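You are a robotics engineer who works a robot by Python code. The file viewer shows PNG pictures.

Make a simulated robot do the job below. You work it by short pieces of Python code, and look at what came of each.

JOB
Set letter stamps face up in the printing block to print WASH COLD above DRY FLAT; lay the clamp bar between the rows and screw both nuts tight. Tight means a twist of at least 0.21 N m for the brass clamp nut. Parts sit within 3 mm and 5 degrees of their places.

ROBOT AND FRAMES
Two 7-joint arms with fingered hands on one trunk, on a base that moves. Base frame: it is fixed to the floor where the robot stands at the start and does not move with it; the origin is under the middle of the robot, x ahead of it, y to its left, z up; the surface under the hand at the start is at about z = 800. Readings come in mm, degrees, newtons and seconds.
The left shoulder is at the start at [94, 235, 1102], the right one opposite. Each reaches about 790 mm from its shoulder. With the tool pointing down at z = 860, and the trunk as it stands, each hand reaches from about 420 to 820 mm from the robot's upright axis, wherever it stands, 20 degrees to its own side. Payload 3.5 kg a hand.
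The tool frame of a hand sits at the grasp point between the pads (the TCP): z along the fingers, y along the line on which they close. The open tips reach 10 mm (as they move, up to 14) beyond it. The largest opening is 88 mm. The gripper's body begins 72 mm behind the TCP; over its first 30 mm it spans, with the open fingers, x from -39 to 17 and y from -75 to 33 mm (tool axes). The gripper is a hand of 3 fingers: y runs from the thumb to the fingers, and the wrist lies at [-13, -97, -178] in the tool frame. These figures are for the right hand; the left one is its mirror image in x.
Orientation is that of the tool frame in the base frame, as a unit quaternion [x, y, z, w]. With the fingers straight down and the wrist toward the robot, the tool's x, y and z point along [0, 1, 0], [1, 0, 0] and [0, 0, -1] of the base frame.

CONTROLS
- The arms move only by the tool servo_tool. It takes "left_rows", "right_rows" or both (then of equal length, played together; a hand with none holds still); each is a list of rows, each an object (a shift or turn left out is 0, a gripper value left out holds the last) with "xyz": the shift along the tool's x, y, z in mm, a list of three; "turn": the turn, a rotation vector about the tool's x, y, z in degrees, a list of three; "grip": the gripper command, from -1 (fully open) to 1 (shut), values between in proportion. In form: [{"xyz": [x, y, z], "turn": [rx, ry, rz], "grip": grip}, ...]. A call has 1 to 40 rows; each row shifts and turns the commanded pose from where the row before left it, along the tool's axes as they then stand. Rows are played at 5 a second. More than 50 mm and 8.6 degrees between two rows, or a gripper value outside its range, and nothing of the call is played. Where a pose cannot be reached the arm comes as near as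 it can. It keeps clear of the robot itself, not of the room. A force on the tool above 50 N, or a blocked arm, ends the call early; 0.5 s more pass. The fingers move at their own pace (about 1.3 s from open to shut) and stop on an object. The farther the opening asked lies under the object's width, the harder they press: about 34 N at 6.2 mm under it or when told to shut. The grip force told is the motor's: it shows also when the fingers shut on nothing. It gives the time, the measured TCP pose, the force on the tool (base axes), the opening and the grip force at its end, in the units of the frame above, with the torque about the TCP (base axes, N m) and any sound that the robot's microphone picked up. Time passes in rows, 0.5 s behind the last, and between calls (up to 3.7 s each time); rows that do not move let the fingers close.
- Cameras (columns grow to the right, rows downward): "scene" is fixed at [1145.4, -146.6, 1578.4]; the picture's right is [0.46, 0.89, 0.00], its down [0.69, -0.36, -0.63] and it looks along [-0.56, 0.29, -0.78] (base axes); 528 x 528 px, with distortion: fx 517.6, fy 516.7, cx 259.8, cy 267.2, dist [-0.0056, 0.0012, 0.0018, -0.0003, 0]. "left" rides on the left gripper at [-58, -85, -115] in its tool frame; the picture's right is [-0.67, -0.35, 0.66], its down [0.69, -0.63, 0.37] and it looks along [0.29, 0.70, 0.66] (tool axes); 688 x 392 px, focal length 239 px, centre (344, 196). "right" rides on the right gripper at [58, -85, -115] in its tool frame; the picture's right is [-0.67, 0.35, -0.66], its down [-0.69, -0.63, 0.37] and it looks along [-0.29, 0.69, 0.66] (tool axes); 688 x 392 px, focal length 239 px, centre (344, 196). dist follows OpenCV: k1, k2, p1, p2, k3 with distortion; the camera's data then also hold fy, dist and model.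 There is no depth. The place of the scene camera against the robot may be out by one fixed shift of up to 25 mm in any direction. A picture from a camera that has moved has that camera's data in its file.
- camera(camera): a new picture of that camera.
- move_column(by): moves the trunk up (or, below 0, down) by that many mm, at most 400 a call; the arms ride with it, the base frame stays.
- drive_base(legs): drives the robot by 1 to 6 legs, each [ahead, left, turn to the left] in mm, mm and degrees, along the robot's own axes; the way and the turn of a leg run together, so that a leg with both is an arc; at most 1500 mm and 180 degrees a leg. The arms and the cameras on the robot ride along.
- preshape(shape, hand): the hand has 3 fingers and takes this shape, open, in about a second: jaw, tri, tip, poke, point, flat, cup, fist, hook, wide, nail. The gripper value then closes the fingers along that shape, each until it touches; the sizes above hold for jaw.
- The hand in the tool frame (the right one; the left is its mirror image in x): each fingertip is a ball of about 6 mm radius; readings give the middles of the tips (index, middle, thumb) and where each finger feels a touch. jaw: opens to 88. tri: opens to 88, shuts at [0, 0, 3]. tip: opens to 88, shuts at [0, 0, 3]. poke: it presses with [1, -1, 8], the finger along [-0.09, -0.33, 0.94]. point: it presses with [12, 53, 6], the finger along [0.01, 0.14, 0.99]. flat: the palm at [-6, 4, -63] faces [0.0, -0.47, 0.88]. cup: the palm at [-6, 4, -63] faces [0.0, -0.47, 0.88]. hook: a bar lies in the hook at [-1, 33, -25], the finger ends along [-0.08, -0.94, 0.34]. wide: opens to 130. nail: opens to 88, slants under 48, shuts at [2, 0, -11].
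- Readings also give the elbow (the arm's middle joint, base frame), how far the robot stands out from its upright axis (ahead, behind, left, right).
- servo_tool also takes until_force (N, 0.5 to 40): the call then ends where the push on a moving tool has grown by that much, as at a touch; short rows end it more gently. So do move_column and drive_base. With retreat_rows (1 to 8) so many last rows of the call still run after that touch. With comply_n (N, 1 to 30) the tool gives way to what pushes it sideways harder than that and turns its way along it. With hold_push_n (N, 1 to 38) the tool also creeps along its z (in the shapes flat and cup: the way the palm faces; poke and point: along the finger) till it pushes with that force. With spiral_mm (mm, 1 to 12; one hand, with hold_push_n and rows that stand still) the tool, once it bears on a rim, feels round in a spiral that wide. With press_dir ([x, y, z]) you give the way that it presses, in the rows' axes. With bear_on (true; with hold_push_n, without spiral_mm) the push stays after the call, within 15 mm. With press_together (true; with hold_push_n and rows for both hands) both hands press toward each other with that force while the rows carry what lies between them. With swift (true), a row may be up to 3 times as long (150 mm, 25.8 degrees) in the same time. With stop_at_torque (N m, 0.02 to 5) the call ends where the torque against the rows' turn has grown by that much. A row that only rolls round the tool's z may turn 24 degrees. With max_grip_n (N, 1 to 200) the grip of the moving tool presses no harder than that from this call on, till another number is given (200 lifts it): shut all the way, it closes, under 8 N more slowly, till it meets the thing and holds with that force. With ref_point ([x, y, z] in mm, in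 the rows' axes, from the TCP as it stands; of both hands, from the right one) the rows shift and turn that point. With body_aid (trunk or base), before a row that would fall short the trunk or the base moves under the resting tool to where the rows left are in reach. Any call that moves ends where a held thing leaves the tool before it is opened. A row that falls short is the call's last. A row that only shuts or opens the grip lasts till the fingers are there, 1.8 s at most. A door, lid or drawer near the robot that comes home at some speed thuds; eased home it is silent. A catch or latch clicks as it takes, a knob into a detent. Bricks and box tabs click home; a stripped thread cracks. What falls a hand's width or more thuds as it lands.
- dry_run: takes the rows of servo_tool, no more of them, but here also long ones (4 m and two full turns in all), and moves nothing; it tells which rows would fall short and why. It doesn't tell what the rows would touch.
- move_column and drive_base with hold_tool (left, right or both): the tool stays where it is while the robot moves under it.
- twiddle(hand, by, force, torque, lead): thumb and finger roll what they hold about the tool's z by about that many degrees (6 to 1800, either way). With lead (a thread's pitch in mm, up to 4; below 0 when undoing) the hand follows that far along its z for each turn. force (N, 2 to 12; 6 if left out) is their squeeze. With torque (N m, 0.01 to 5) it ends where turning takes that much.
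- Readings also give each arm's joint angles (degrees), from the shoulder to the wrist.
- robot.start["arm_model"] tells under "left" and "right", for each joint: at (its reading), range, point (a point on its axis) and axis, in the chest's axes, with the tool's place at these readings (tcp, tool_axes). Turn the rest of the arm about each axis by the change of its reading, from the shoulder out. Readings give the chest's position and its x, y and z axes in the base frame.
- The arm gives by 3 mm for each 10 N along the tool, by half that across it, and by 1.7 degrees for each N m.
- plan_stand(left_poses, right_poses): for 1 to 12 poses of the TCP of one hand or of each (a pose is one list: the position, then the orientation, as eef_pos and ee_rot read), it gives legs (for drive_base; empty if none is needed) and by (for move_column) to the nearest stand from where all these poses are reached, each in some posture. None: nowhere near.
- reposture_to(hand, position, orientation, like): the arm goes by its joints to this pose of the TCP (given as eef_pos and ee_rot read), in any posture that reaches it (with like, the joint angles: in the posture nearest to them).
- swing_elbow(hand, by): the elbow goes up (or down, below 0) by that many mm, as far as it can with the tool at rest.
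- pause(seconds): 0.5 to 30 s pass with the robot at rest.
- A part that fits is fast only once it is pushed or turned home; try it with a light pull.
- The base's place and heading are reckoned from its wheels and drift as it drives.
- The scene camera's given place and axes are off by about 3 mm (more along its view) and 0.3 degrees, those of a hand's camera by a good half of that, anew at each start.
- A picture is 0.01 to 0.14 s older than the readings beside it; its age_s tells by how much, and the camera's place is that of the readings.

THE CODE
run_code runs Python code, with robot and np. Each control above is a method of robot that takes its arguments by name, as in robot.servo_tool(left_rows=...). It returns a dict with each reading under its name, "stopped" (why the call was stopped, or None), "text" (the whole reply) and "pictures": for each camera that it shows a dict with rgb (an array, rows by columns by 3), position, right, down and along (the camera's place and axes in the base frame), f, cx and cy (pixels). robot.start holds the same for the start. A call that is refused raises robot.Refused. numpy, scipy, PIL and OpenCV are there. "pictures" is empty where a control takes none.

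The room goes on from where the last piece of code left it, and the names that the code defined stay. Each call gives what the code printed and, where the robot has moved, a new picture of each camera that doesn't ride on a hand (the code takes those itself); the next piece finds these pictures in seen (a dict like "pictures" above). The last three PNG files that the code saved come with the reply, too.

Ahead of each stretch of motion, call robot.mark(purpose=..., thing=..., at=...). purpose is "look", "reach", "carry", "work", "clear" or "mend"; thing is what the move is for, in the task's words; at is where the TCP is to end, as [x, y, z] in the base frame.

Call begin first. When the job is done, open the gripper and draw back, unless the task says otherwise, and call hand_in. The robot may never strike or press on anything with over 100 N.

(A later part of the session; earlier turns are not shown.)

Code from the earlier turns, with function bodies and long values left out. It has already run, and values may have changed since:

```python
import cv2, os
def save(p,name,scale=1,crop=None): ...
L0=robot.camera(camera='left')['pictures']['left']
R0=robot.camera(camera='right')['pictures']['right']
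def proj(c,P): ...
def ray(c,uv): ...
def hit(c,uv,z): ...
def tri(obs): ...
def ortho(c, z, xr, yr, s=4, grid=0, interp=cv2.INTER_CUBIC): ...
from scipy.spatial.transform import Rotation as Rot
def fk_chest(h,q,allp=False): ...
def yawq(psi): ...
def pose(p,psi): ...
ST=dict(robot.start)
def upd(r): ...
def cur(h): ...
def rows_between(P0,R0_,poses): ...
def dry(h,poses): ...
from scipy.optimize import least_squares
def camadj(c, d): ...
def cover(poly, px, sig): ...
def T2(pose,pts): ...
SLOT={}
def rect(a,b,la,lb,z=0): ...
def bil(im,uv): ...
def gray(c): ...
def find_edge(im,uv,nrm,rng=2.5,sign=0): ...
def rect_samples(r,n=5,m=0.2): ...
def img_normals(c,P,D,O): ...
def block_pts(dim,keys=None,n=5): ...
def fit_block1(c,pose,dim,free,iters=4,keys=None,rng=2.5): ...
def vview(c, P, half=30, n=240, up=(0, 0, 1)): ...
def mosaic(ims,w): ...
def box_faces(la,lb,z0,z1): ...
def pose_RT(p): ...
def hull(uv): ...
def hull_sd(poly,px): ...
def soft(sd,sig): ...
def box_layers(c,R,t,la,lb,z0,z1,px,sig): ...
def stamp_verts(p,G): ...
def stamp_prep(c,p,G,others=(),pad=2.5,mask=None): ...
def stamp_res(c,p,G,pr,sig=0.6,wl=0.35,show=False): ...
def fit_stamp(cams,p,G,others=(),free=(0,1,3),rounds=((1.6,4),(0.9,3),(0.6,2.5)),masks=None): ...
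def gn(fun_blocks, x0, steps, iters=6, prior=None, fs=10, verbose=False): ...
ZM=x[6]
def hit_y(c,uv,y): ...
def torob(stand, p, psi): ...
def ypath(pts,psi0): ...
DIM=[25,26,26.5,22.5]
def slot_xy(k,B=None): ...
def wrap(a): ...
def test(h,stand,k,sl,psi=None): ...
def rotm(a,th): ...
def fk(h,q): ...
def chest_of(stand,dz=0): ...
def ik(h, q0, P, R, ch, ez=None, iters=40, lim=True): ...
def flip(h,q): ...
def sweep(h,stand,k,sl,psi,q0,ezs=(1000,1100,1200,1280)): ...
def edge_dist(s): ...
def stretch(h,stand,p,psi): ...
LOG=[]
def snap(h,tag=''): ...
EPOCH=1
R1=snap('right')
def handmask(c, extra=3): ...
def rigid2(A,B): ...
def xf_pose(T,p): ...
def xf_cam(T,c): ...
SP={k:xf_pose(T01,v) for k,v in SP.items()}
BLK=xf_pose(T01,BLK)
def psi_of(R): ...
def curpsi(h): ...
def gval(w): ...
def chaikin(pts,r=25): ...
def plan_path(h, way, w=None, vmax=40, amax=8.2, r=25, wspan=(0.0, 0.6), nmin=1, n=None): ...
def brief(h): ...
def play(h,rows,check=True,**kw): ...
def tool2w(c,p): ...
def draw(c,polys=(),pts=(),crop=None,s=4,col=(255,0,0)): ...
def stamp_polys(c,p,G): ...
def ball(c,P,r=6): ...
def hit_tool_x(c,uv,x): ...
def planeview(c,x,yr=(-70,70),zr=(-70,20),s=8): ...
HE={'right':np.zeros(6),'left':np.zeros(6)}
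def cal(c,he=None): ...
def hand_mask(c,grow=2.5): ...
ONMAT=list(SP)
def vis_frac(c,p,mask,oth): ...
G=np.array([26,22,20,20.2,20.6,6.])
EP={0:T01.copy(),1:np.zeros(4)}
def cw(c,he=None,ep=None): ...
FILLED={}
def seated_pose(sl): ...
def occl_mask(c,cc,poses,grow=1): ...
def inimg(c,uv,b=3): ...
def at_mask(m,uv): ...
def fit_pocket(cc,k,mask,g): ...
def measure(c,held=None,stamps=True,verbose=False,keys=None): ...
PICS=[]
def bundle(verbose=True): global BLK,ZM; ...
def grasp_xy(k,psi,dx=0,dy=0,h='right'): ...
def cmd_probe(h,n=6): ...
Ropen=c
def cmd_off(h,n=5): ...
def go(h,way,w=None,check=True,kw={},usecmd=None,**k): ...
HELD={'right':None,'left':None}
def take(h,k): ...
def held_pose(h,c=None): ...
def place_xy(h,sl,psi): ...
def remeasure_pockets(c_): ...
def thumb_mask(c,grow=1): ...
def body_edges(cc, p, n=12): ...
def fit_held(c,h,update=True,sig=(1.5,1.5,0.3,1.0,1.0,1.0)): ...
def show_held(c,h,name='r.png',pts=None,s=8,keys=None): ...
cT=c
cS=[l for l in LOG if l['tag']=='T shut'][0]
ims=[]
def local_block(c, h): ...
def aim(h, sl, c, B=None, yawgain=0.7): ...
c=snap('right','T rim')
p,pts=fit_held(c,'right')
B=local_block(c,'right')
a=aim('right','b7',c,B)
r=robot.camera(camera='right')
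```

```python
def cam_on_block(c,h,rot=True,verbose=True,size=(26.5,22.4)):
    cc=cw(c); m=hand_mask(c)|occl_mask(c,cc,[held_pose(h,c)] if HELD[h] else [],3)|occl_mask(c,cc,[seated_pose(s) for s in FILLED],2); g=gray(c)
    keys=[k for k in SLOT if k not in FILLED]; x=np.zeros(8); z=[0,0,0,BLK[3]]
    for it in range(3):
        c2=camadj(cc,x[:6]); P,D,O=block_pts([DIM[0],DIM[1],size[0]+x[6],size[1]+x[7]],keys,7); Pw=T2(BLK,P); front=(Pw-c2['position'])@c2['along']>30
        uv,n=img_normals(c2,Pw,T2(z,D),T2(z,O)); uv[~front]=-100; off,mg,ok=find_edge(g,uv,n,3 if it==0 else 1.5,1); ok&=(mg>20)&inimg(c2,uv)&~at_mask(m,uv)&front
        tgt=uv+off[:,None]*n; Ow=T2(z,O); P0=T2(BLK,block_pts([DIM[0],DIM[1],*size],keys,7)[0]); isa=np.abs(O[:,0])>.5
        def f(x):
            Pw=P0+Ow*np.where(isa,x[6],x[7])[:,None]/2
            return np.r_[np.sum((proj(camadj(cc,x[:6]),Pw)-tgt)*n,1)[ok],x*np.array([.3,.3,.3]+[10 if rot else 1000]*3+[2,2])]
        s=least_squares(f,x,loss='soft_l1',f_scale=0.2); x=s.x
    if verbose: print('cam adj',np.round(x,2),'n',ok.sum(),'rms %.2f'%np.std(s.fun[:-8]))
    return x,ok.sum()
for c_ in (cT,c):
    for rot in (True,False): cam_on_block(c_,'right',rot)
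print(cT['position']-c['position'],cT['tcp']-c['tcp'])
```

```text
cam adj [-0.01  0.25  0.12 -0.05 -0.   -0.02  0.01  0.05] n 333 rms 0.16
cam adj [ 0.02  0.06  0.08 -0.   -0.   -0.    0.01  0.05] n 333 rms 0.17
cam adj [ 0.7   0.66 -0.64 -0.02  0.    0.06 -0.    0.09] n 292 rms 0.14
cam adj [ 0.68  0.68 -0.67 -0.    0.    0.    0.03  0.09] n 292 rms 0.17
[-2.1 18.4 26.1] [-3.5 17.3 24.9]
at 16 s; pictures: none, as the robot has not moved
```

```python
MOUNT={'right':np.array([58.2,-84.7,-115.4]),'left':np.array([-58.2,-84.7,-115.4])}
MROT={'right':Rot.from_rotvec(np.radians([-41.56,46.86,130.76])),'left':Rot.from_rotvec(np.radians([-41.56,-46.86,-130.76]))}
def tie(c):
    M=Rot.from_matrix(np.stack([c['right'],c['down'],c['along']],1)); h=c['hand']
    c.setdefault('tcp_read',c['tcp']); c.setdefault('R_read',c['R'])
    c['R']=M*MROT[h].inv(); c['tcp']=np.asarray(c['position'])-c['R'].apply(MOUNT[h]); return c
def shift(c,d):
    # move a picture's pose (camera and tool together) by a found correction
    c2=camadj(c,d)
    for k in ('position','right','down','along'): c[k]=c2[k]
    return tie(c)
for l in LOG+[L0,R0]: tie(l)
def snap(h,tag=''):
    c=robot.camera(camera=h)['pictures'][h]; c=camadj(c,np.zeros(6)); P,R=cur(h); c['tcp']=P; c['R']=R; c['hand']=h; c['tag']=tag; c['tips']=np.array(ST[h+'_fingertips']); c['epoch']=EPOCH
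    c['cmd']=P+cmd_off(h,6); c['pos0']=c['position'].copy(); tie(c); c['tcp0']=c['tcp'].copy(); LOG.append(c); return c
import inspect
PSIG=[.55,.55,.55,.08,.08,.08]
def bundle(verbose=True):
    global ZM,BLK
    pics=[c for c in PICS if c['obs']]; ks=sorted({o[1] for c in pics for o in c['obs'] if o[0]=='s'}); eps=[e for e in EP if e!=EPOCH]
    x0=np.r_[HE['right'],HE['left'],ZM,BLK,DIM[0],DIM[1],np.concatenate([EP[e][[0,1,3]] for e in eps]),np.concatenate([SP[k][:2] for k in ks]),np.zeros(6*len(pics))]
    o_e=19; o_s=o_e+3*len(eps); o_p=o_s+2*len(ks)
    def cam(x,i):
        c=pics[i]; he=x[0:6] if c['hand']=='right' else x[6:12]
        if c['epoch']==EPOCH: ep=np.zeros(4)
        else: j=o_e+3*eps.index(c['epoch']); ep=np.array([x[j],x[j+1],0,x[j+2]])
        return camadj(cw(c,he,ep),x[o_p+6*i:o_p+6*i+6])
    blocks=[]
    for i,c in enumerate(pics):
        uv=np.array([o[2] for o in c['obs']]); sg=np.array([(0.3 if o[0]=='s' else 0.12)*(1+ (150/o[4])**2)**.5 for o in c['obs']])
        def fn(x,i=i,c=c,uv=uv,sg=sg):
            P=[np.r_[x[o_s+2*ks.index(o[1]):o_s+2*ks.index(o[1])+2],x[12]+14] if o[0]=='s' else T2(x[13:17],[SLOT[o[1]][0]*x[17],SLOT[o[1]][1]*x[18],0]) for o in c['obs']]
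            return ((proj(cam(x,i),np.array(P))-uv)/sg[:,None]).ravel()
        idx=list(range(0,6) if c['hand']=='right' else range(6,12))+list(range(o_p+6*i,o_p+6*i+6))
        if c['epoch']!=EPOCH: j=o_e+3*eps.index(c['epoch']); idx+=[j,j+1,j+2]
        if any(o[0]=='p' for o in c['obs']): idx+=list(range(13,19))
        if any(o[0]=='s' for o in c['obs']): idx+=[12]+[o_s+2*ks.index(o[1])+a for o in c['obs'] if o[0]=='s' for a in (0,1)]
        blocks.append((fn,idx))
    pm=x0.copy(); pw=np.full(len(x0),1e-4); pm[:12]=0; pw[:12]=1/np.array([1.1,1.1,1.1,.15,.15,.15]*2)**2; pm[17:19]=[25,26]; pw[17:19]=1/np.array([.1,.03])**2
    pw[o_p:]=1/np.tile(PSIG,len(pics))**2
    for i,c in enumerate(pics):   # prior: mean of camera pose, hand reading and command
        d=c['position']-c.get('pos0',c['position']); t0=c.get('tcp0',c['tcp']); m=(0.25*(c['tcp_read']-t0)+0.35*(c['cmd']-t0)) if 'cmd' in c else 0.35*(c['tcp_read']-t0)
        pm[o_p+6*i:o_p+6*i+3]=m-d
    x=gn(blocks,x0,np.full(len(x0),0.01),3,prior=(pm,pw),fs=2)
    HE['right']=x[:6].copy(); HE['left']=x[6:12].copy(); ZM=x[12]; BLK=x[13:17].copy(); DIM[0],DIM[1]=x[17:19]
    for a,e in enumerate(eps): EP[e]=np.array([x[o_e+3*a],x[o_e+3*a+1],0,x[o_e+3*a+2]])
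    for a,k in enumerate(ks):
        ys=[(o[3]+EP[c['epoch']][3],1/o[4]**3) for c in pics for o in c['obs'] if o[0]=='s' and o[1]==k]
        SP[k]=np.r_[x[o_s+2*a:o_s+2*a+2],ZM,np.average([y[0] for y in ys],weights=[y[1] for y in ys])]
    for i,c in enumerate(pics): c['adj']=x[o_p+6*i:o_p+6*i+6].copy()
    if verbose:
        print('HE r',np.round(x[:6],2),'l',np.round(x[6:12],2),'ZM %.2f'%ZM,'BLK',np.round(BLK,2),'DIM',np.round(DIM[:2],2))
        for i,c in list(enumerate(pics))[-int(verbose if verbose is not True else 6):]:
            t=c['tcp']+c['adj'][:3]
            print('  ',c['hand'],c['tag'],len(c['obs']),'rms %.2f'%np.sqrt(np.mean(blocks[i][0](x)**2)),'adj',np.round(c['adj'],2),'read-true',np.round(c['tcp_read']-t,2),'cmd-true',np.round(c['cmd']-t,2) if 'cmd' in c else '')
def fixed(c,adj=None):
    c2=dict(c); return shift(c2,c['adj'] if adj is None else adj)
def measure(c,held=None,stamps=True,verbose=False,keys=None,minvis=0.7,tol=5):
    cc=cw(c); m=hand_mask(c,1); obs=[]
    if held is not None: m=m|occl_mask(c,cc,[held],3)
    if stamps:
        for k in (keys or ONMAT):
            oth=[SP[j] for j in ONMAT if j!=k]; d=np.linalg.norm(SP[k][:3]-cc['position']); vf=vis_frac(cc,SP[k],m,oth)
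            if vf<(minvis if d<260 else 0.9): continue
            p,e=fit_stamp([cc],SP[k],G,oth,masks=[m],rounds=((1.6,4),(1.0,3)))
            if p is None or np.linalg.norm(p[:2]-SP[k][:2])>tol or abs(p[3]-SP[k][3])>8: continue
            obs.append(('s',k,proj(cc,p[:3]+[0,0,14]),p[3]-EP[c['epoch']][3],d))
            if verbose: print('  ',k,np.round((p-SP[k])[[0,1,3]],2),round(e,1),round(d),'vis %.2f'%vf)
    g=gray(c); m2=m|occl_mask(c,cc,[seated_pose(s) for s in FILLED],2)
    for k in SLOT:
        if k in FILLED: continue
        p=fit_pocket(cc,k,m2,g)
        if p is not None and np.linalg.norm(p[:2]-slot_xy(k))<5:
            obs.append(('p',k,proj(cc,p[:3]),0,np.linalg.norm(p[:3]-cc['position'])))
    c['obs']=obs; return obs
ONMAT.append('T')
for l in PICS:
    if l['tag'] in ('T hover','T low','T open'): print(l['tag']); measure(l,verbose=True)
measure(cS,verbose=True,minvis=0.6); PICS.append(cS)
ONMAT.remove('T'); measure(c,held=held_pose('right',c),stamps=False); PICS.append(c); bundle(12)
```

```text
T hover
   P [1.11 0.96 3.81] 7.6 347 vis 1.00
   E [1.11 0.69 4.44] 8.8 264 vis 0.96
   F [0.26 0.12 0.46] 7.2 238 vis 1.00
   S [ 0.65  0.18 -0.36] 6.2 212 vis 1.00
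   R [ 0.35  0.03 -0.1 ] 6.4 225 vis 0.90
   T [ 0.5   0.   -0.11] 5.4 232 vis 1.00
T low
   P [ 0.73 -0.01 -6.11] 10.1 328 vis 1.00
   F [-1.   -1.12  0.59] 6.3 208 vis 0.73
   S [-0.07 -0.59 -0.15] 6.4 176 vis 1.00
   R [-0.04 -0.76 -0.11] 6.0 192 vis 0.85
   T [-0.03 -1.07 -0.02] 5.6 200 vis 0.91
T open
   S [-0.19  0.31  0.1 ] 7.9 142 vis 1.00
   F [-1.18 -0.15  1.31] 5.9 180 vis 0.61
   S [-0.13  0.25  0.12] 7.3 142 vis 1.00
HE r [-0.7   0.11 -0.76  0.05  0.04 -0.09] l [-0.3   1.38  0.75  0.02 -0.01  0.09] ZM 811.39 BLK [863.71  50.49 821.54   6.29] DIM [24.99 25.99]
   left start 33 rms 0.68 adj [ 0.17  0.27  0.03  0.02  0.01 -0.03] read-true [-0.8   0.59  0.77] cmd-true 
   right start 24 rms 0.50 adj [-0.53 -0.24  0.04 -0.   -0.03  0.07] read-true [ 0.12 -0.53 -0.92] cmd-true 
   left  5 rms 0.54 adj [-0.56  0.45  0.   -0.02 -0.02  0.01] read-true [-1.06  1.04 -0.18] cmd-true 
   right  23 rms 0.95 adj [-0.32 -0.66  0.42 -0.05 -0.   -0.07] read-true [-0.68  0.37  0.14] cmd-true 
   right T hover 6 rms 0.53 adj [-0.54  0.23 -0.5  -0.06  0.04  0.02] read-true [-0.19  0.89  0.44] cmd-true 
   right T low 5 rms 0.89 adj [-0.01  0.73 -0.31 -0.    0.04  0.04] read-true [-0.25 -0.43 -0.46] cmd-true 
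   right T open 1 rms 0.01 adj [-0.01 -0.22 -0.36  0.    0.    0.  ] read-true [ 0.03 -0.43 -0.66] cmd-true 
   right T over b7 10 rms 0.24 adj [-0.44 -0.4  -0.03 -0.02 -0.01 -0.04] read-true [-0.52 -0.62 -1.52] cmd-true 
   right T shut 2 rms 0.66 adj [-0.03 -0.23 -0.12  0.01 -0.01 -0.03] read-true [ 0.04 -0.36 -0.83] cmd-true 
   right T rim 9 rms 0.33 adj [ 0.31  0.07 -0.77 -0.    0.    0.03] read-true [-0.35 -0.51  0.26] cmd-true
at 16 s; pictures: none, as the robot has not moved
```

```python
def set_held(h,k,c):
    cf=fixed(c); HELD[h]=dict(k=k,p=cf['R'].inv().apply(SP[k][:3]-cf['tcp']),R=cf['R'].inv()*Rot.from_euler('z',SP[k][3],degrees=True)); print('in tool at grasp',np.round(HELD[h]['p'],2))
set_held('right','T',cS)
for c_ in (cS,cT,c): p,pts=fit_held(fixed(c_),'right',update=c_ is not cS,sig=(1.5,1.5,0.05,.7,.7,.7))
x_,n_=cam_on_block(c,'right'); cf=fixed(c,x_[:6]); a=aim('right','b7',cf); print(a,cf['tcp'],a[:3]-cf['tcp'])
```

```text
in tool at grasp [-0.67  0.11 20.47]
held: change [ 0.07 -0.92 -0.   -0.59 -1.63 -0.11] n 43 rms 0.17 in tool [-0.67  0.11 20.47] yaw-psi 179.49 tilt [-1.63 -0.11]
held: change [-0.96 -0.23 -0.   -1.18 -1.14 -0.09] n 44 rms 0.24 in tool [-0.8  -0.87 20.47] yaw-psi 178.90 tilt [-1.21 -0.23]
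held: change [-0.4   0.16 -0.    0.26 -0.61 -0.54] n 44 rms 0.24 in tool [-0.58 -1.25 20.47] yaw-psi 179.15 tilt [-1.73 -0.75]
cam adj [ 0.29  0.1  -0.77 -0.02 -0.    0.04  0.03  0.12] n 292 rms 0.14
foot - pocket [-0.04 -0.07] yaw err -0.11 foot over rim 2.1
[901.10317795 -49.35828965 842.01056349   7.20967363] [901.06610568 -49.43353045 844.15945687] [ 0.03707227  0.07524079 -2.14889338]
at 16 s; pictures: none, as the robot has not moved
```

```python
r=play('right',[{'xyz':[0,0,1.5]}]*8,check=False,until_force=3)
c=snap('right','T in'); p,pts=fit_held(c,'right',update=False,sig=(1.5,1.5,0.05,.7,.7,.7)); x_,n_=cam_on_block(c,'right'); cf=fixed(c,x_[:6]); a=aim('right','b7',cf); show_held(cf,'right',pts=pts); print(c['cmd'],cf['tcp'])
```

```text
right t 17.5 stop stopped in row 3 (right hand): the force on the tool changed by as much as was asked; the commanded pose now lies on the row's line, as far along as the tool got pos [901.1 -50.  842.9] psi 7.13 tilt [0. 0.] F [-0.5, -0.3, -0.5] w 21.4 gf 15.2 q [ 102   73 -122   69 -108   40 -124] elb [ 608 -233 1160]
   | right_touch: [[5.1, 13.6, 2.7], [-8.4, 12.7, 2.7], [0.5, -13.1, 1.7]] | right joints allow a turn about the tool's z of: [70.0, -20.0] | stopped in row 3 (right hand): the force on the tool changed by as much as was asked; the commanded pose now lies on the row's line, as far along as the tool got
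held: change [-0.25  0.45 -0.   -0.58  0.35 -0.21] n 43 rms 0.21 in tool [-0.58 -1.25 20.47] yaw-psi 178.58 tilt [-1.43 -0.98]
cam adj [-0.77  0.56  0.79 -0.04  0.   -0.05  0.07  0.14] n 292 rms 0.14
foot - pocket [ 0.24 -0.04] yaw err -0.08 foot over rim 1.5
[902.16025792 -50.53757285 842.23333333] [901.35230226 -49.40428821 843.55006301]
at 17 s; pictures: scene, r.png
```

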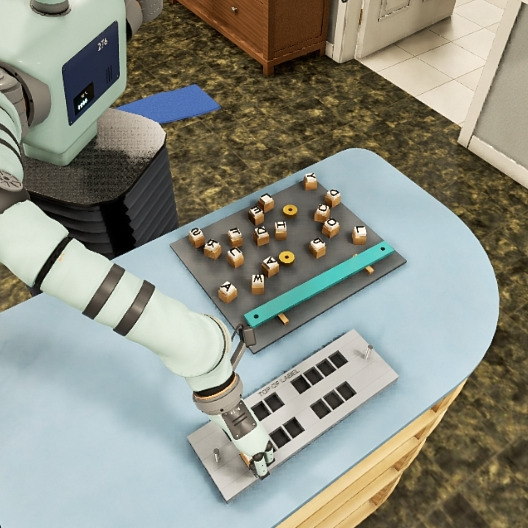

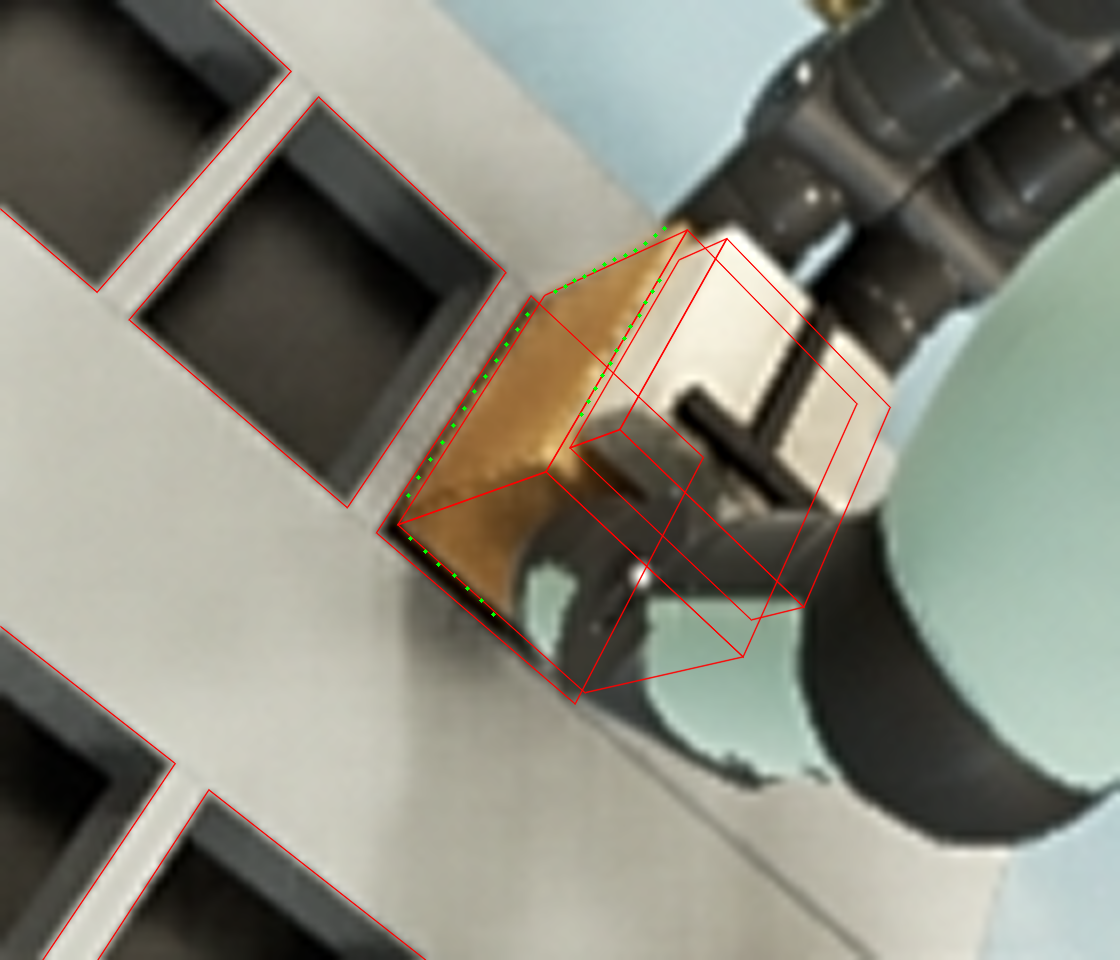

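```python
robot.mark(purpose='carry',thing='letter stamp T',at=[901,-50,834])
r=play('right',[{'xyz':[0,-0.35,0]},{'xyz':[0,-0.35,0]},{},{},{},{},{},{}],check=False,hold_push_n=3)
c=snap('right','T in'); p,pts=fit_held(c,'right',update=False,sig=(1.5,1.5,0.05,1.5,1.5,1.5)); x_,n_=cam_on_block(c,'right'); cf=fixed(c,x_[:6]); a=aim('right','b7',cf); show_held(cf,'right',pts=pts); print(c['cmd'],cf['tcp'])
```

```text
right t 19.2 stop None pos [901.  -49.2 841.6] psi 7.13 tilt [0.16 0.01] F [-0.6, -0.2, 2.8] w 21.4 gf 14.9 q [ 102   73 -122   69 -108   39 -124] elb [ 604 -235 1159]
   | left_mean force: [-0.09, -0.11, 0.14] | right_mean force: [-1.19, -0.89, 2.68] | right_touch: [[4.9, 11.9, 3.0], [-8.2, 12.7, 2.8], [1.3, -13.7, 1.7]] | right joints allow a turn about the tool's z of: [70.0, -20.0]
held: change [-0.17  0.51 -0.   -0.81 -0.37 -1.23] n 43 rms 0.17 in tool [-0.58 -1.25 20.47] yaw-psi 178.36 tilt [-2.06 -2.09]
cam adj [-0.67 -0.14 -0.53  0.02 -0.03 -0.06  0.04  0.14] n 291 rms 0.14
foot - pocket [ 0.13 -0.05] yaw err -0.10 foot over rim 0.9
[901.37619729 -50.20463108 840.05292505] [901.26123196 -49.40483536 842.89721839]
at 19 s; pictures: scene, r.png
```

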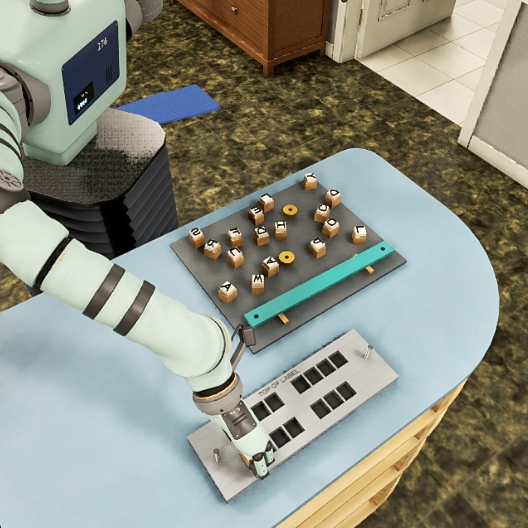

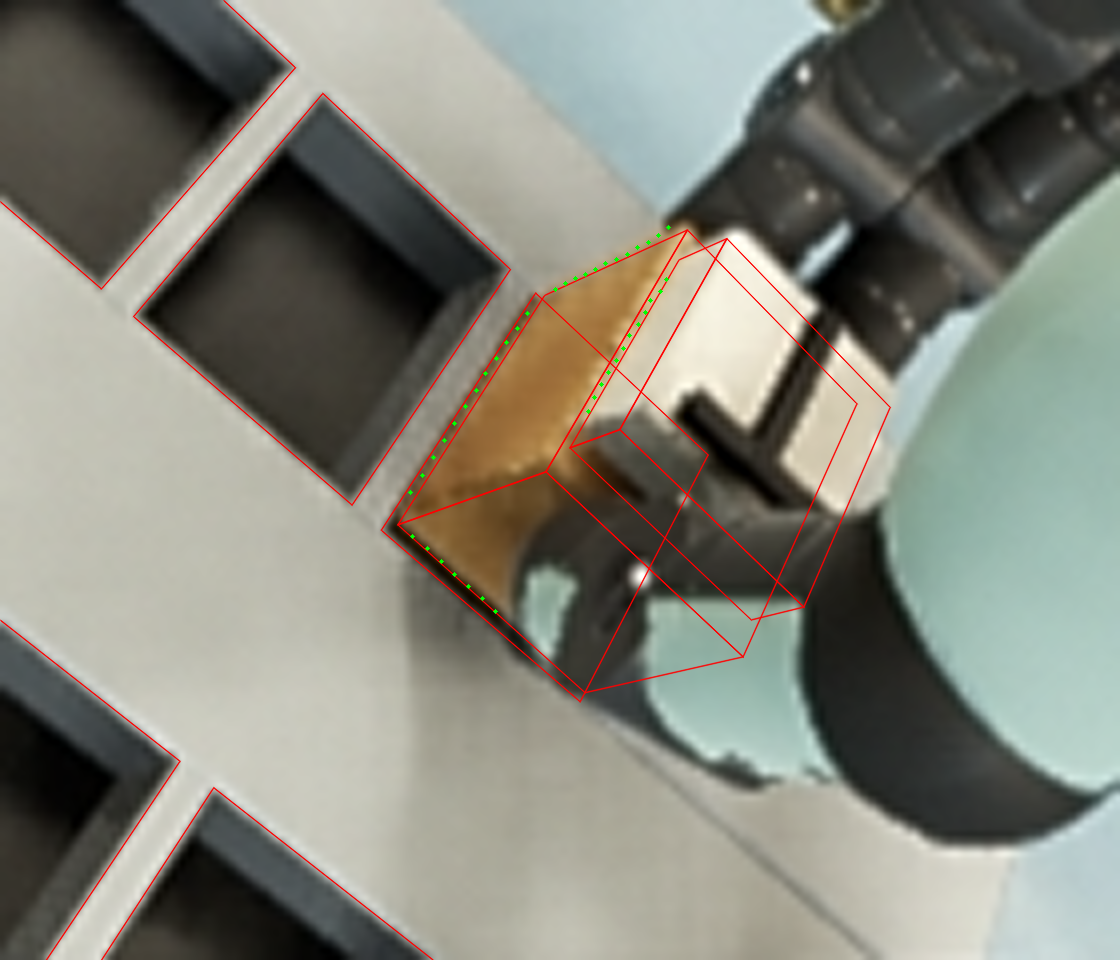

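```python
r=play('right',[{'xyz':[0,-0.4,0]}]*4+[{}]*6,check=False,hold_push_n=2.5)
c=snap('right','T in'); x_,n_=cam_on_block(c,'right'); cf=fixed(c,x_[:6]); a=aim('right','b7',cf); show_held(cf,'right'); print(c['cmd'],cf['tcp'])
```

```text
right t 21.7 stop None pos [899.8 -49.6 834.6] psi 7.13 tilt [0. 0.] F [0.2, 0.0, 0.3] w 21.6 gf 14.5 q [ 101   73 -122   69 -110   39 -122] elb [ 604 -235 1153]
   | left_mean force: [0.17, -0.14, 0.11] | right_mean force: [0.33, 0.29, -0.04] | right_touch: [[5.0, 12.2, 2.8], [-8.6, 12.4, 3.1], [1.0, -13.2, 2.4]] | right joints allow a turn about the tool's z of: [70.0, -20.0]
cam adj [ 0.48  1.04  0.96 -0.02 -0.01  0.    0.04  0.13] n 276 rms 0.14
foot - pocket [-1.07 -0.57] yaw err -0.10 foot over rim -7.2
[899.77136903 -50.42646173 833.4       ] [900.03672184 -49.91976525 834.78961826]
at 22 s; pictures: scene, r.png
```

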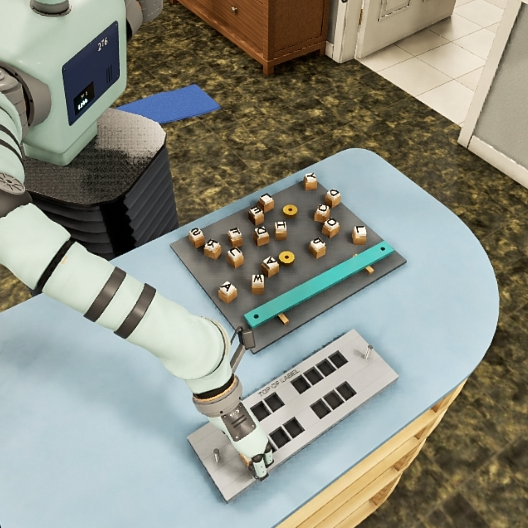

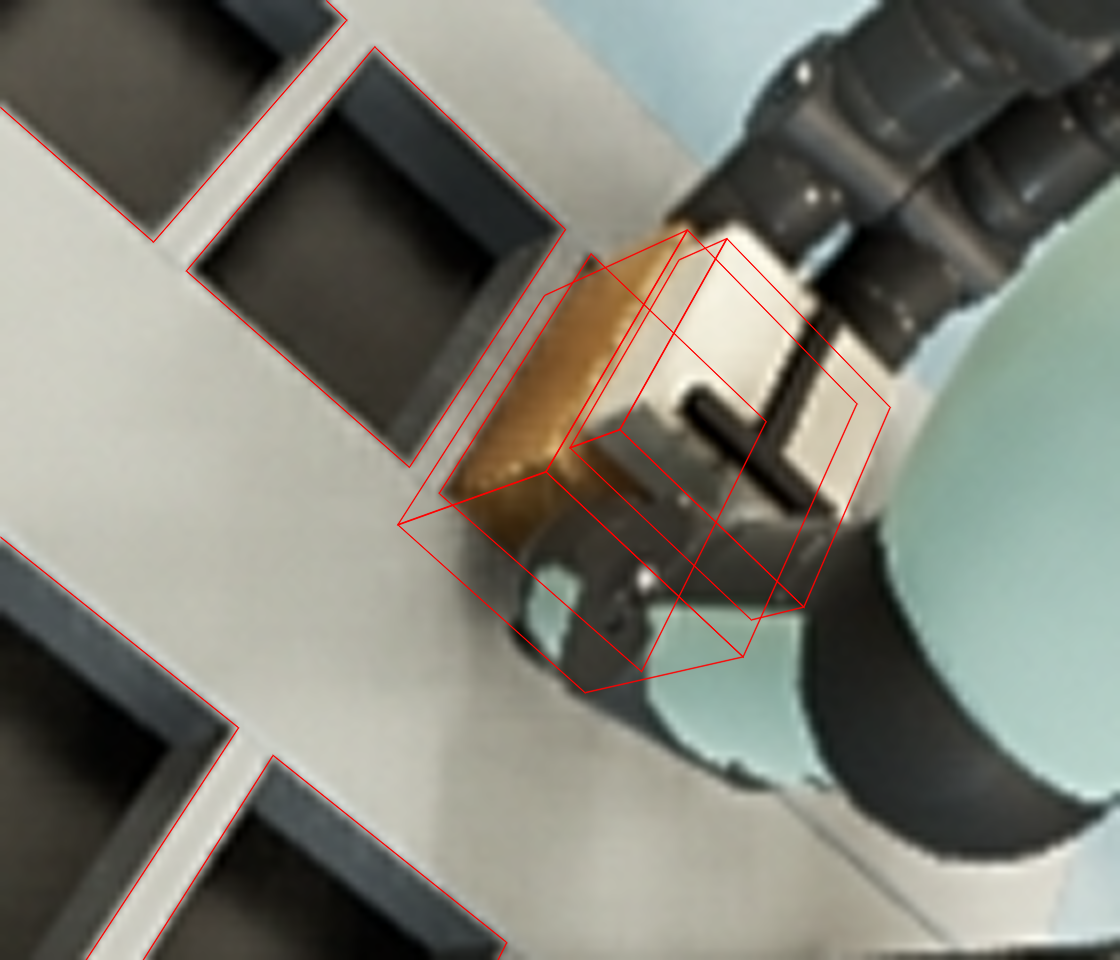

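```python
r=play('right',[{'xyz':[0,0,1.0]}]*6,check=False,until_force=3)
c=snap('right','T seated'); x_,n_=cam_on_block(c,'right'); cf=fixed(c,x_[:6]); a=aim('right','b7',cf); print(c['cmd'],cf['tcp'])
# depth of a pocket from its inner edges
cc=cw(cf); k='b6'
save(draw(cc,[T2(BLK,rect(SLOT[k][0]*DIM[0],SLOT[k][1]*DIM[1],26.8,22.8,-d)) for k in ('b6','b5','t8','t7') for d in (0,10)],crop=(190,190,360,350),s=7),'r.png')
```

```text
right t 23.0 stop stopped in row 4 (right hand): the force on the tool changed by as much as was asked; the commanded pose now lies on the row's line, as far along as the tool got pos [899.  -50.2 832.6] psi 7.13 tilt [0.16 0.01] F [1.0, 0.5, 0.3] w 21.2 gf 15.3 q [ 101   73 -122   69 -110   39 -122] elb [ 606 -230 1155]
   | right_touch: [[4.5, 13.4, 3.0], [-8.7, 13.4, 3.3], [-0.4, -12.8, 2.1]] | right joints allow a turn about the tool's z of: [70.0, -20.0] | stopped in row 4 (right hand): the force on the tool changed by as much as was asked; the commanded pose now lies on the row's line, as far along as the tool got
cam adj [-0.31  0.24  0.48  0.02  0.01 -0.02  0.09  0.15] n 275 rms 0.14
foot - pocket [-1.61 -0.46] yaw err -0.14 foot over rim -8.2
[899.69908881 -50.49971055 831.81945102] [899.48321038 -49.80760616 833.85976237]
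at 23 s; pictures: scene, r.png
```

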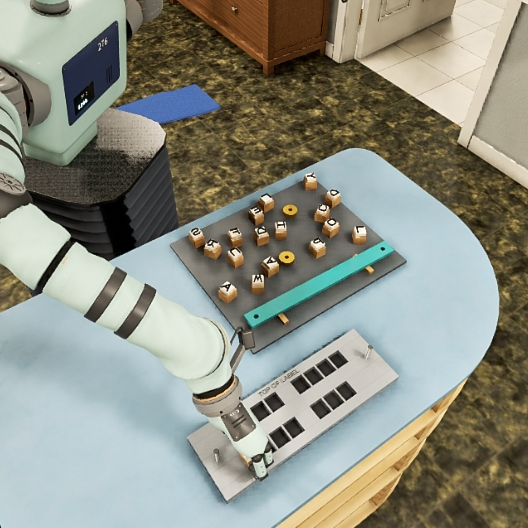

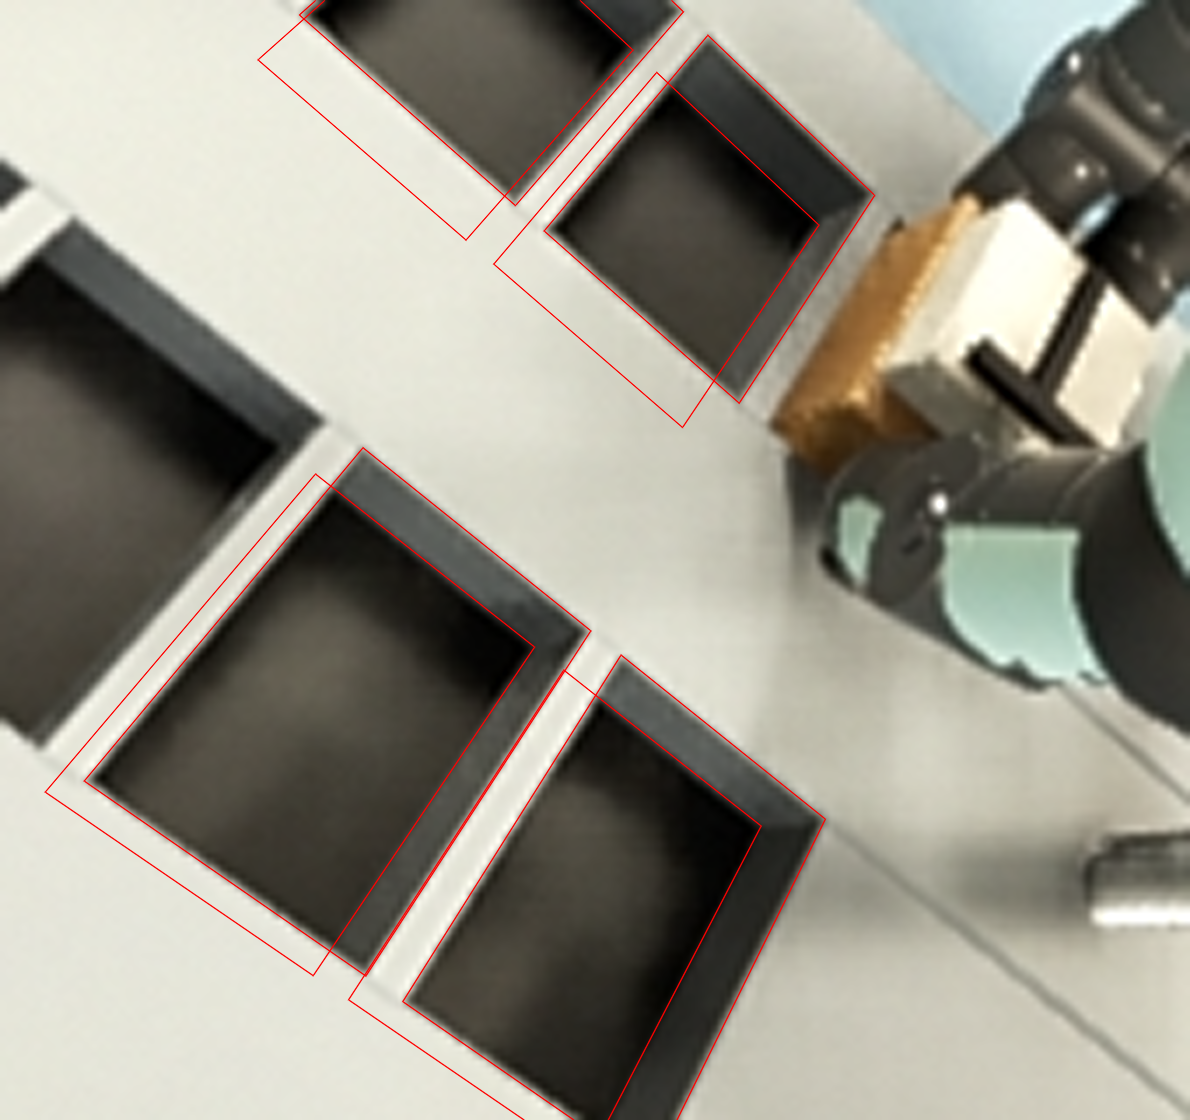

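```python
def finger_spheres(h,w):
    # w: opening reading; returns centres (tool frame) and radii
    y=w/2+4.9; sx=1 if h=='right' else -1; C=[];Rr=[]
    for x,z in ((5.4,2.6),(-8.4,3.2)):
        ch=np.array([[sx*x,y,z],[sx*x,y+10.3,z-9.6],[sx*x,y+17,z-27]]); rr=[5.7,6.5,7]
        for j in range(2):
            for t in np.linspace(0,1,6): C.append(ch[j]*(1-t)+ch[j+1]*t); Rr.append(rr[j]*(1-t)+rr[j+1]*t)
    ch=np.array([[0,-y,1.6],[0,-y-5.3,-12],[0,-y-9.3,-30]]); rr=[5.8,7,8]
    for j in range(2):
        for t in np.linspace(0,1,6): C.append(ch[j]*(1-t)+ch[j+1]*t); Rr.append(rr[j]*(1-t)+rr[j+1]*t)
    return np.array(C),np.array(Rr)
def box_dist(Q,la,lb,z0,z1):
    d=np.abs(Q-[0,0,(z0+z1)/2])-[la/2,lb/2,(z1-z0)/2]; return np.linalg.norm(np.maximum(d,0),axis=1)+np.minimum(d.max(1),0)
def stamp_dist(p,W):
    R,t=pose_RT(p[:4]); Q=(W-t)@R
    return np.minimum.reduce([box_dist(Q,26,22,0,20),box_dist(Q,20,20.5,20,26),box_dist(Q,17,13,26,28)])
NUT={'n1':hit(cw(R1),(524/2,496/2),823.5),'n2':hit(cw(R1),(365/2,425/2),823.5)}; print(NUT)
def clearance(h,P,psi,w,obst,nuts=True):
    C,Rr=finger_spheres(h,w); W=yawq(psi).apply(C)+P; out={}
    for k,p in obst.items():
        if np.linalg.norm(p[:2]-P[:2])<85: out[k]=(stamp_dist(p,W)-Rr).min()
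    if nuts:
        for k,n in NUT.items():
            d=np.stack([np.linalg.norm(W[:,:2]-n[:2],axis=1)-15,W[:,2]-n[2]],1); out[k]=(np.linalg.norm(np.maximum(d,0),axis=1)-Rr).min()
    return {k:round(float(v),1) for k,v in out.items() if v<5}
def opt(h,k,psi,gone=(),w=31.5,dx=0,dy=0,z=20.5):
    ob={j:SP[j] for j in ONMAT if j!=k and j not in gone}
    return clearance(h,np.r_[grasp_xy(k,psi,dx,dy,h),ZM+z],psi,w,ob)
for h,k,d,gone,w in [('right','F',180,(),31.5),('right','L2',180,(),31.5),('right','S',0,(),31.5),('right','S',180,(),31.5),('right','S',90,(),27.5),('right','R',-180,(),31.5),('right','R',-180,('S','F'),31.5),('right','H',0,(),31.5),('right','H',0,('D2',),31.5),('right','D2',-90,('F',),27.5),('right','D2',-180,('H','F'),31.5),('right','A1',180,(),31.5),('right','W',180,('A1',),31.5),
   ('left','A2',-180,('W',),31.5),('left','C',-180,(),31.5),('left','O',0,('C',),31.5),('left','L1',-180,('O',),31.5),('left','Y',-180,(),31.5),('left','D1',-180,(),31.5)]:
    psi=SP[k][3]+d; print(h,k,round(psi),gone,opt(h,k,psi,gone,w))
print('place near row with far row filled',clearance('right',np.r_[slot_xy('t8'),BLK[2]-10+20.5],BLK[3],30,{'b7':seated_pose('b7')},False))
```

```text
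{'n1': array([599.14362739, 188.93050607, 823.5       ]), 'n2': array([492.07419288, 261.43200385, 823.5       ])}
right F 355 () {'U': -0.7}
right L2 98 () {'E': 2.0}
right S 4 () {'R': -2.7}
right S 184 () {}
right S 94 () {}
right R 31 () {'S': 4.7, 'U': 1.0}
right R 31 ('S', 'F') {'U': 1.0}
right H 67 () {'D2': 2.2}
right H 67 ('D2',) {}
right D2 -5 ('F',) {}
right D2 -95 ('H', 'F') {}
right A1 101 () {'n1': 1.9}
right W 151 ('A1',) {}
left A2 -73 ('W',) {}
left C -143 () {}
left O 7 ('C',) {}
left L1 -205 ('O',) {}
left Y -110 () {}
left D1 -77 () {'C': 4.3}
place near row with far row filled {'b7': 2.9}
at 23 s; pictures: none, as the robot has not moved
```

```python
DEPTH=10
def release(h,sl,w=30.5,up=32):
    P,R=cur(h); robot.mark(purpose='clear',thing='letter stamp '+HELD[h]['k'][0],at=[float(P[0]),float(P[1]),float(P[2]+up)])
    r=play(h,[{'grip':gval(w-1.7)},{'xyz':[0,0,-6]},{'xyz':[0,0,-12]},{'xyz':[0,0,-(up-18)]}],check=False)
    FILLED[sl]=HELD[h]['k']; HELD[h]=None
    c=snap(h,'after '+sl); x_,n_=cam_on_block(c,h,verbose=False); cf=fixed(c,x_[:6]); cc=cw(cf); u=proj(cc,seated_pose(sl)[:3]).astype(int)
    save(draw(cc,stamp_polys(cc,seated_pose(sl),G),crop=(max(0,u[0]-90),u[1]-70,u[0]+90,u[1]+70),s=4),'l.png'); return c
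def reach(h,k,psi,dx=0,dy=0,w=31.5,zh=892,via=None,ztr=None):
    g_=grasp_xy(k,psi,dx,dy,h); P,R=cur(h); robot.mark(purpose='reach',thing='letter stamp '+k[0],at=[float(g_[0]),float(g_[1]),float(ZM+20.5)])
    ztr=ztr or zh+12; d=g_-P[:2]; d/=np.linalg.norm(d)
    way=[(*(P[:2]+d*15),max(P[2],ztr),curpsi(h))]+(via or [])+[(*(g_-d*15),ztr,psi),(*g_,zh,psi)]
    go(h,way,w=w-1.7,r=30)
    return look_pick(h,k)
def look_pick(h,k,tag='hover'):
    c=snap(h,k+' '+tag); measure(c,verbose=False); PICS.append(c); bundle(1); cf=fixed(c); cc=cw(cf); u=proj(cc,SP[k][:3]).astype(int)
    print([o[1] for o in c['obs']],k,np.round(SP[k],2),'in tool',np.round(cf['R'].inv().apply(SP[k][:3]-cf['tcp']),2))
    near=[j for j in ONMAT if np.linalg.norm(SP[j][:2]-SP[k][:2])<75]
    save(draw(cc,sum([stamp_polys(cc,SP[j],G) for j in near],[]),crop=(max(0,u[0]-110),max(0,u[1]-90),u[0]+110,min(392,u[1]+100)),s=5),'r.png'); return c
c=release('right','b7')
psi=SP['R'][3]-180
for dx in (-2,0,2):
    for dy in (0,1): print(dx,dy,opt('right','R',psi,(),31,dx,dy))
c=reach('right','R',psi,0,1,w=31)
```

```text
right t 24.8 stop None pos [898.9 -49.4 863.4] psi 7.13 tilt [0.16 0.01] F [0.3, 0.0, 0.2] w 28.8 gf 0.0 q [ 105   75 -122   71 -109   42 -126] elb [ 602 -239 1168]
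   | right joints allow a turn about the tool's z of: [70.0, -20.0]
-2 0 {'S': 4.0, 'U': -0.0}
-2 1 {'S': 3.2, 'U': 0.8}
0 0 {'S': 4.9, 'U': 1.2}
0 1 {'S': 4.0, 'U': 2.0}
2 0 {'U': 0.5}
2 1 {'S': 4.9, 'U': 1.4}
right t 28.4 stop None pos [509.6  74.1 893.7] psi 31.33 tilt [-0.31 -0.09] F [0.4, 0.0, -0.1] w 29.9 gf 0.0 q [ 122   64 -116  142 -153   85  -82] elb [ 584 -176 1232]
   | right joints allow a turn about the tool's z of: [310.0, -60.0]
   cmd-meas before [ 0.98 -1.23  0.88] err [-1.5   1.31  1.7  -0.08]
HE r [-0.55  0.07 -0.82  0.08  0.04 -0.13] l [-0.25  1.18  0.81  0.03 -0.02  0.06] ZM 811.39 BLK [863.58  50.59 821.54   6.33] DIM [24.98 25.99]
   right R hover 11 rms 0.76 adj [-0.61  0.59 -0.63  0.01  0.06  0.04] read-true [-0.53  0.83  0.09] cmd-true [ 0.46 -0.92 -0.67]
['C', 'P', 'L2', 'E', 'H', 'D2', 'F', 'S', 'R', 'U', 'A1'] R [512.43  72.37 811.39 211.58] in tool [-2.32  2.15 82.09]
at 28 s; pictures: scene, l.png, r.png
```

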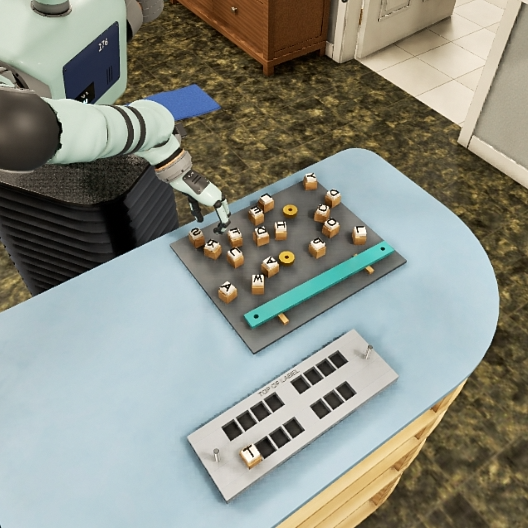

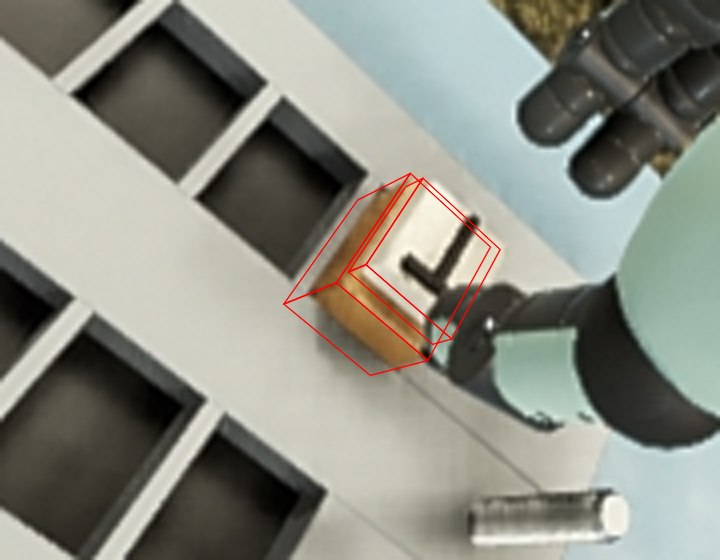

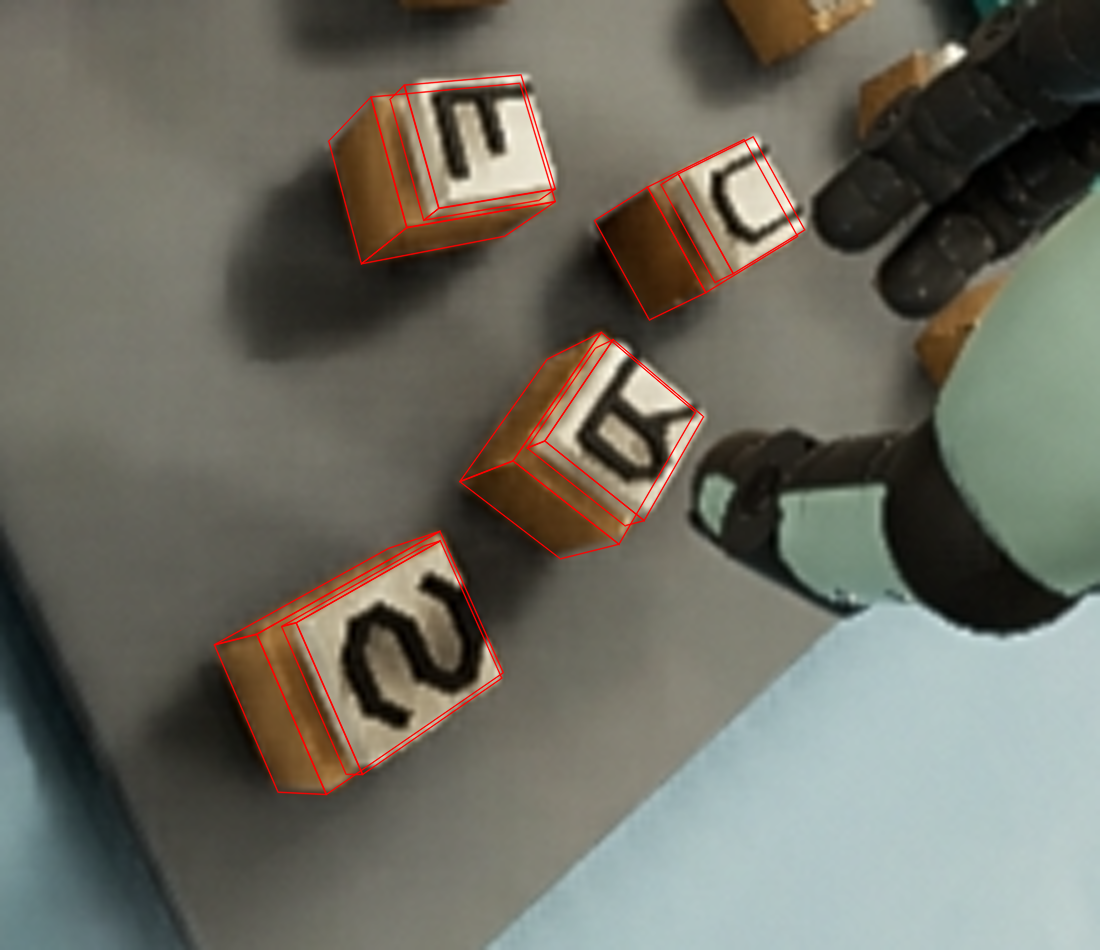

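```python
def go_true(h,cf,way,mix=0.0,**k):
    # way is in true coordinates; cf: corrected picture of the present pose
    base=cf['tcp']*(1-mix)+cf['cmd']*mix; d=np.r_[cur(h)[0]-base,0]
    return play(h,plan_path(h,[np.array(a,float)+d for a in way],k.pop('w',None),**{a:k.pop(a) for a in list(k) if a in('vmax','r','n','nmin','amax','wspan')}),k.pop('check',True),**k)
def descend(h,k,c,psi,dx=0,dy=0,two=True,zg=20.3):
    g_=grasp_xy(k,psi,dx,dy,h); cf=fixed(c)
    if two:
        go_true(h,cf,[(*g_,ZM+55,psi),(*g_,ZM+31.5,psi)],mix=0.5,vmax=25,r=10)
        c=look_pick(h,k,'low'); cf=fixed(c); g_=grasp_xy(k,psi,dx,dy,h)
        go_true(h,cf,[(*g_,ZM+26,psi),(*g_,ZM+zg,psi)],vmax=8,r=3,until_force=4)
    else:
        go_true(h,cf,[(*g_,ZM+55,psi),(*g_,ZM+zg,psi)],mix=0.5,vmax=22,r=10)
    c=look_pick(h,k,'open'); return c
psi=SP['R'][3]-180; c=descend('right','R',c,psi,0,0.7)
```

```text
right t 29.7 stop None pos [511.2  72.8 841.6] psi 31.85 tilt [ 0.36 -0.07] F [0.4, -0.8, 0.4] w 29.9 gf 0.1 q [ 115   59 -120  140 -164   86  -76] elb [ 595 -146 1202]
   | right joints allow a turn about the tool's z of: [310.0, 0.0]
HE r [-0.54  0.05 -0.84  0.09  0.05 -0.13] l [-0.25  1.12  0.83  0.03 -0.02  0.06] ZM 811.37 BLK [863.55  50.59 821.54   6.33] DIM [24.98 25.99]
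   right R low 8 rms 0.72 adj [ 0.08 -0.25 -0.19  0.02  0.02 -0.01] read-true [-0.05 -0.08 -0.68] cmd-true [ 0.5  -0.53  0.19]
['L2', 'E', 'H', 'D2', 'F', 'S', 'R', 'A1'] R [512.44  72.33 811.37 211.86] in tool [-1.07  0.64 30.87]
right t 30.6 stop None pos [512.4  73.2 831.5] psi 31.43 tilt [-0.2   0.11] F [0.9, 0.4, 1.3] w 29.9 gf 0.1 q [ 118   55 -126  138 -164   80  -68] elb [ 584 -130 1216]
   | right joints allow a turn about the tool's z of: [310.0, 0.0]
HE r [-0.45 -0.06 -0.81  0.07  0.05 -0.12] l [-0.31  1.08  0.81  0.04 -0.01  0.06] ZM 811.41 BLK [863.54  50.66 821.48   6.34] DIM [24.99 25.99]
   right R open 9 rms 0.41 adj [-0.73  0.25  0.32  0.03 -0.02 -0.1 ] read-true [ 0.26  0.26 -0.42] cmd-true [-0.32 -0.73  0.11]
['L2', 'E', 'H', 'D2', 'F', 'S', 'A1', 't0', 'b0'] R [512.4   72.24 811.41 211.86] in tool [-0.71 -0.1  20.55]
at 31 s; pictures: scene, r.png
```

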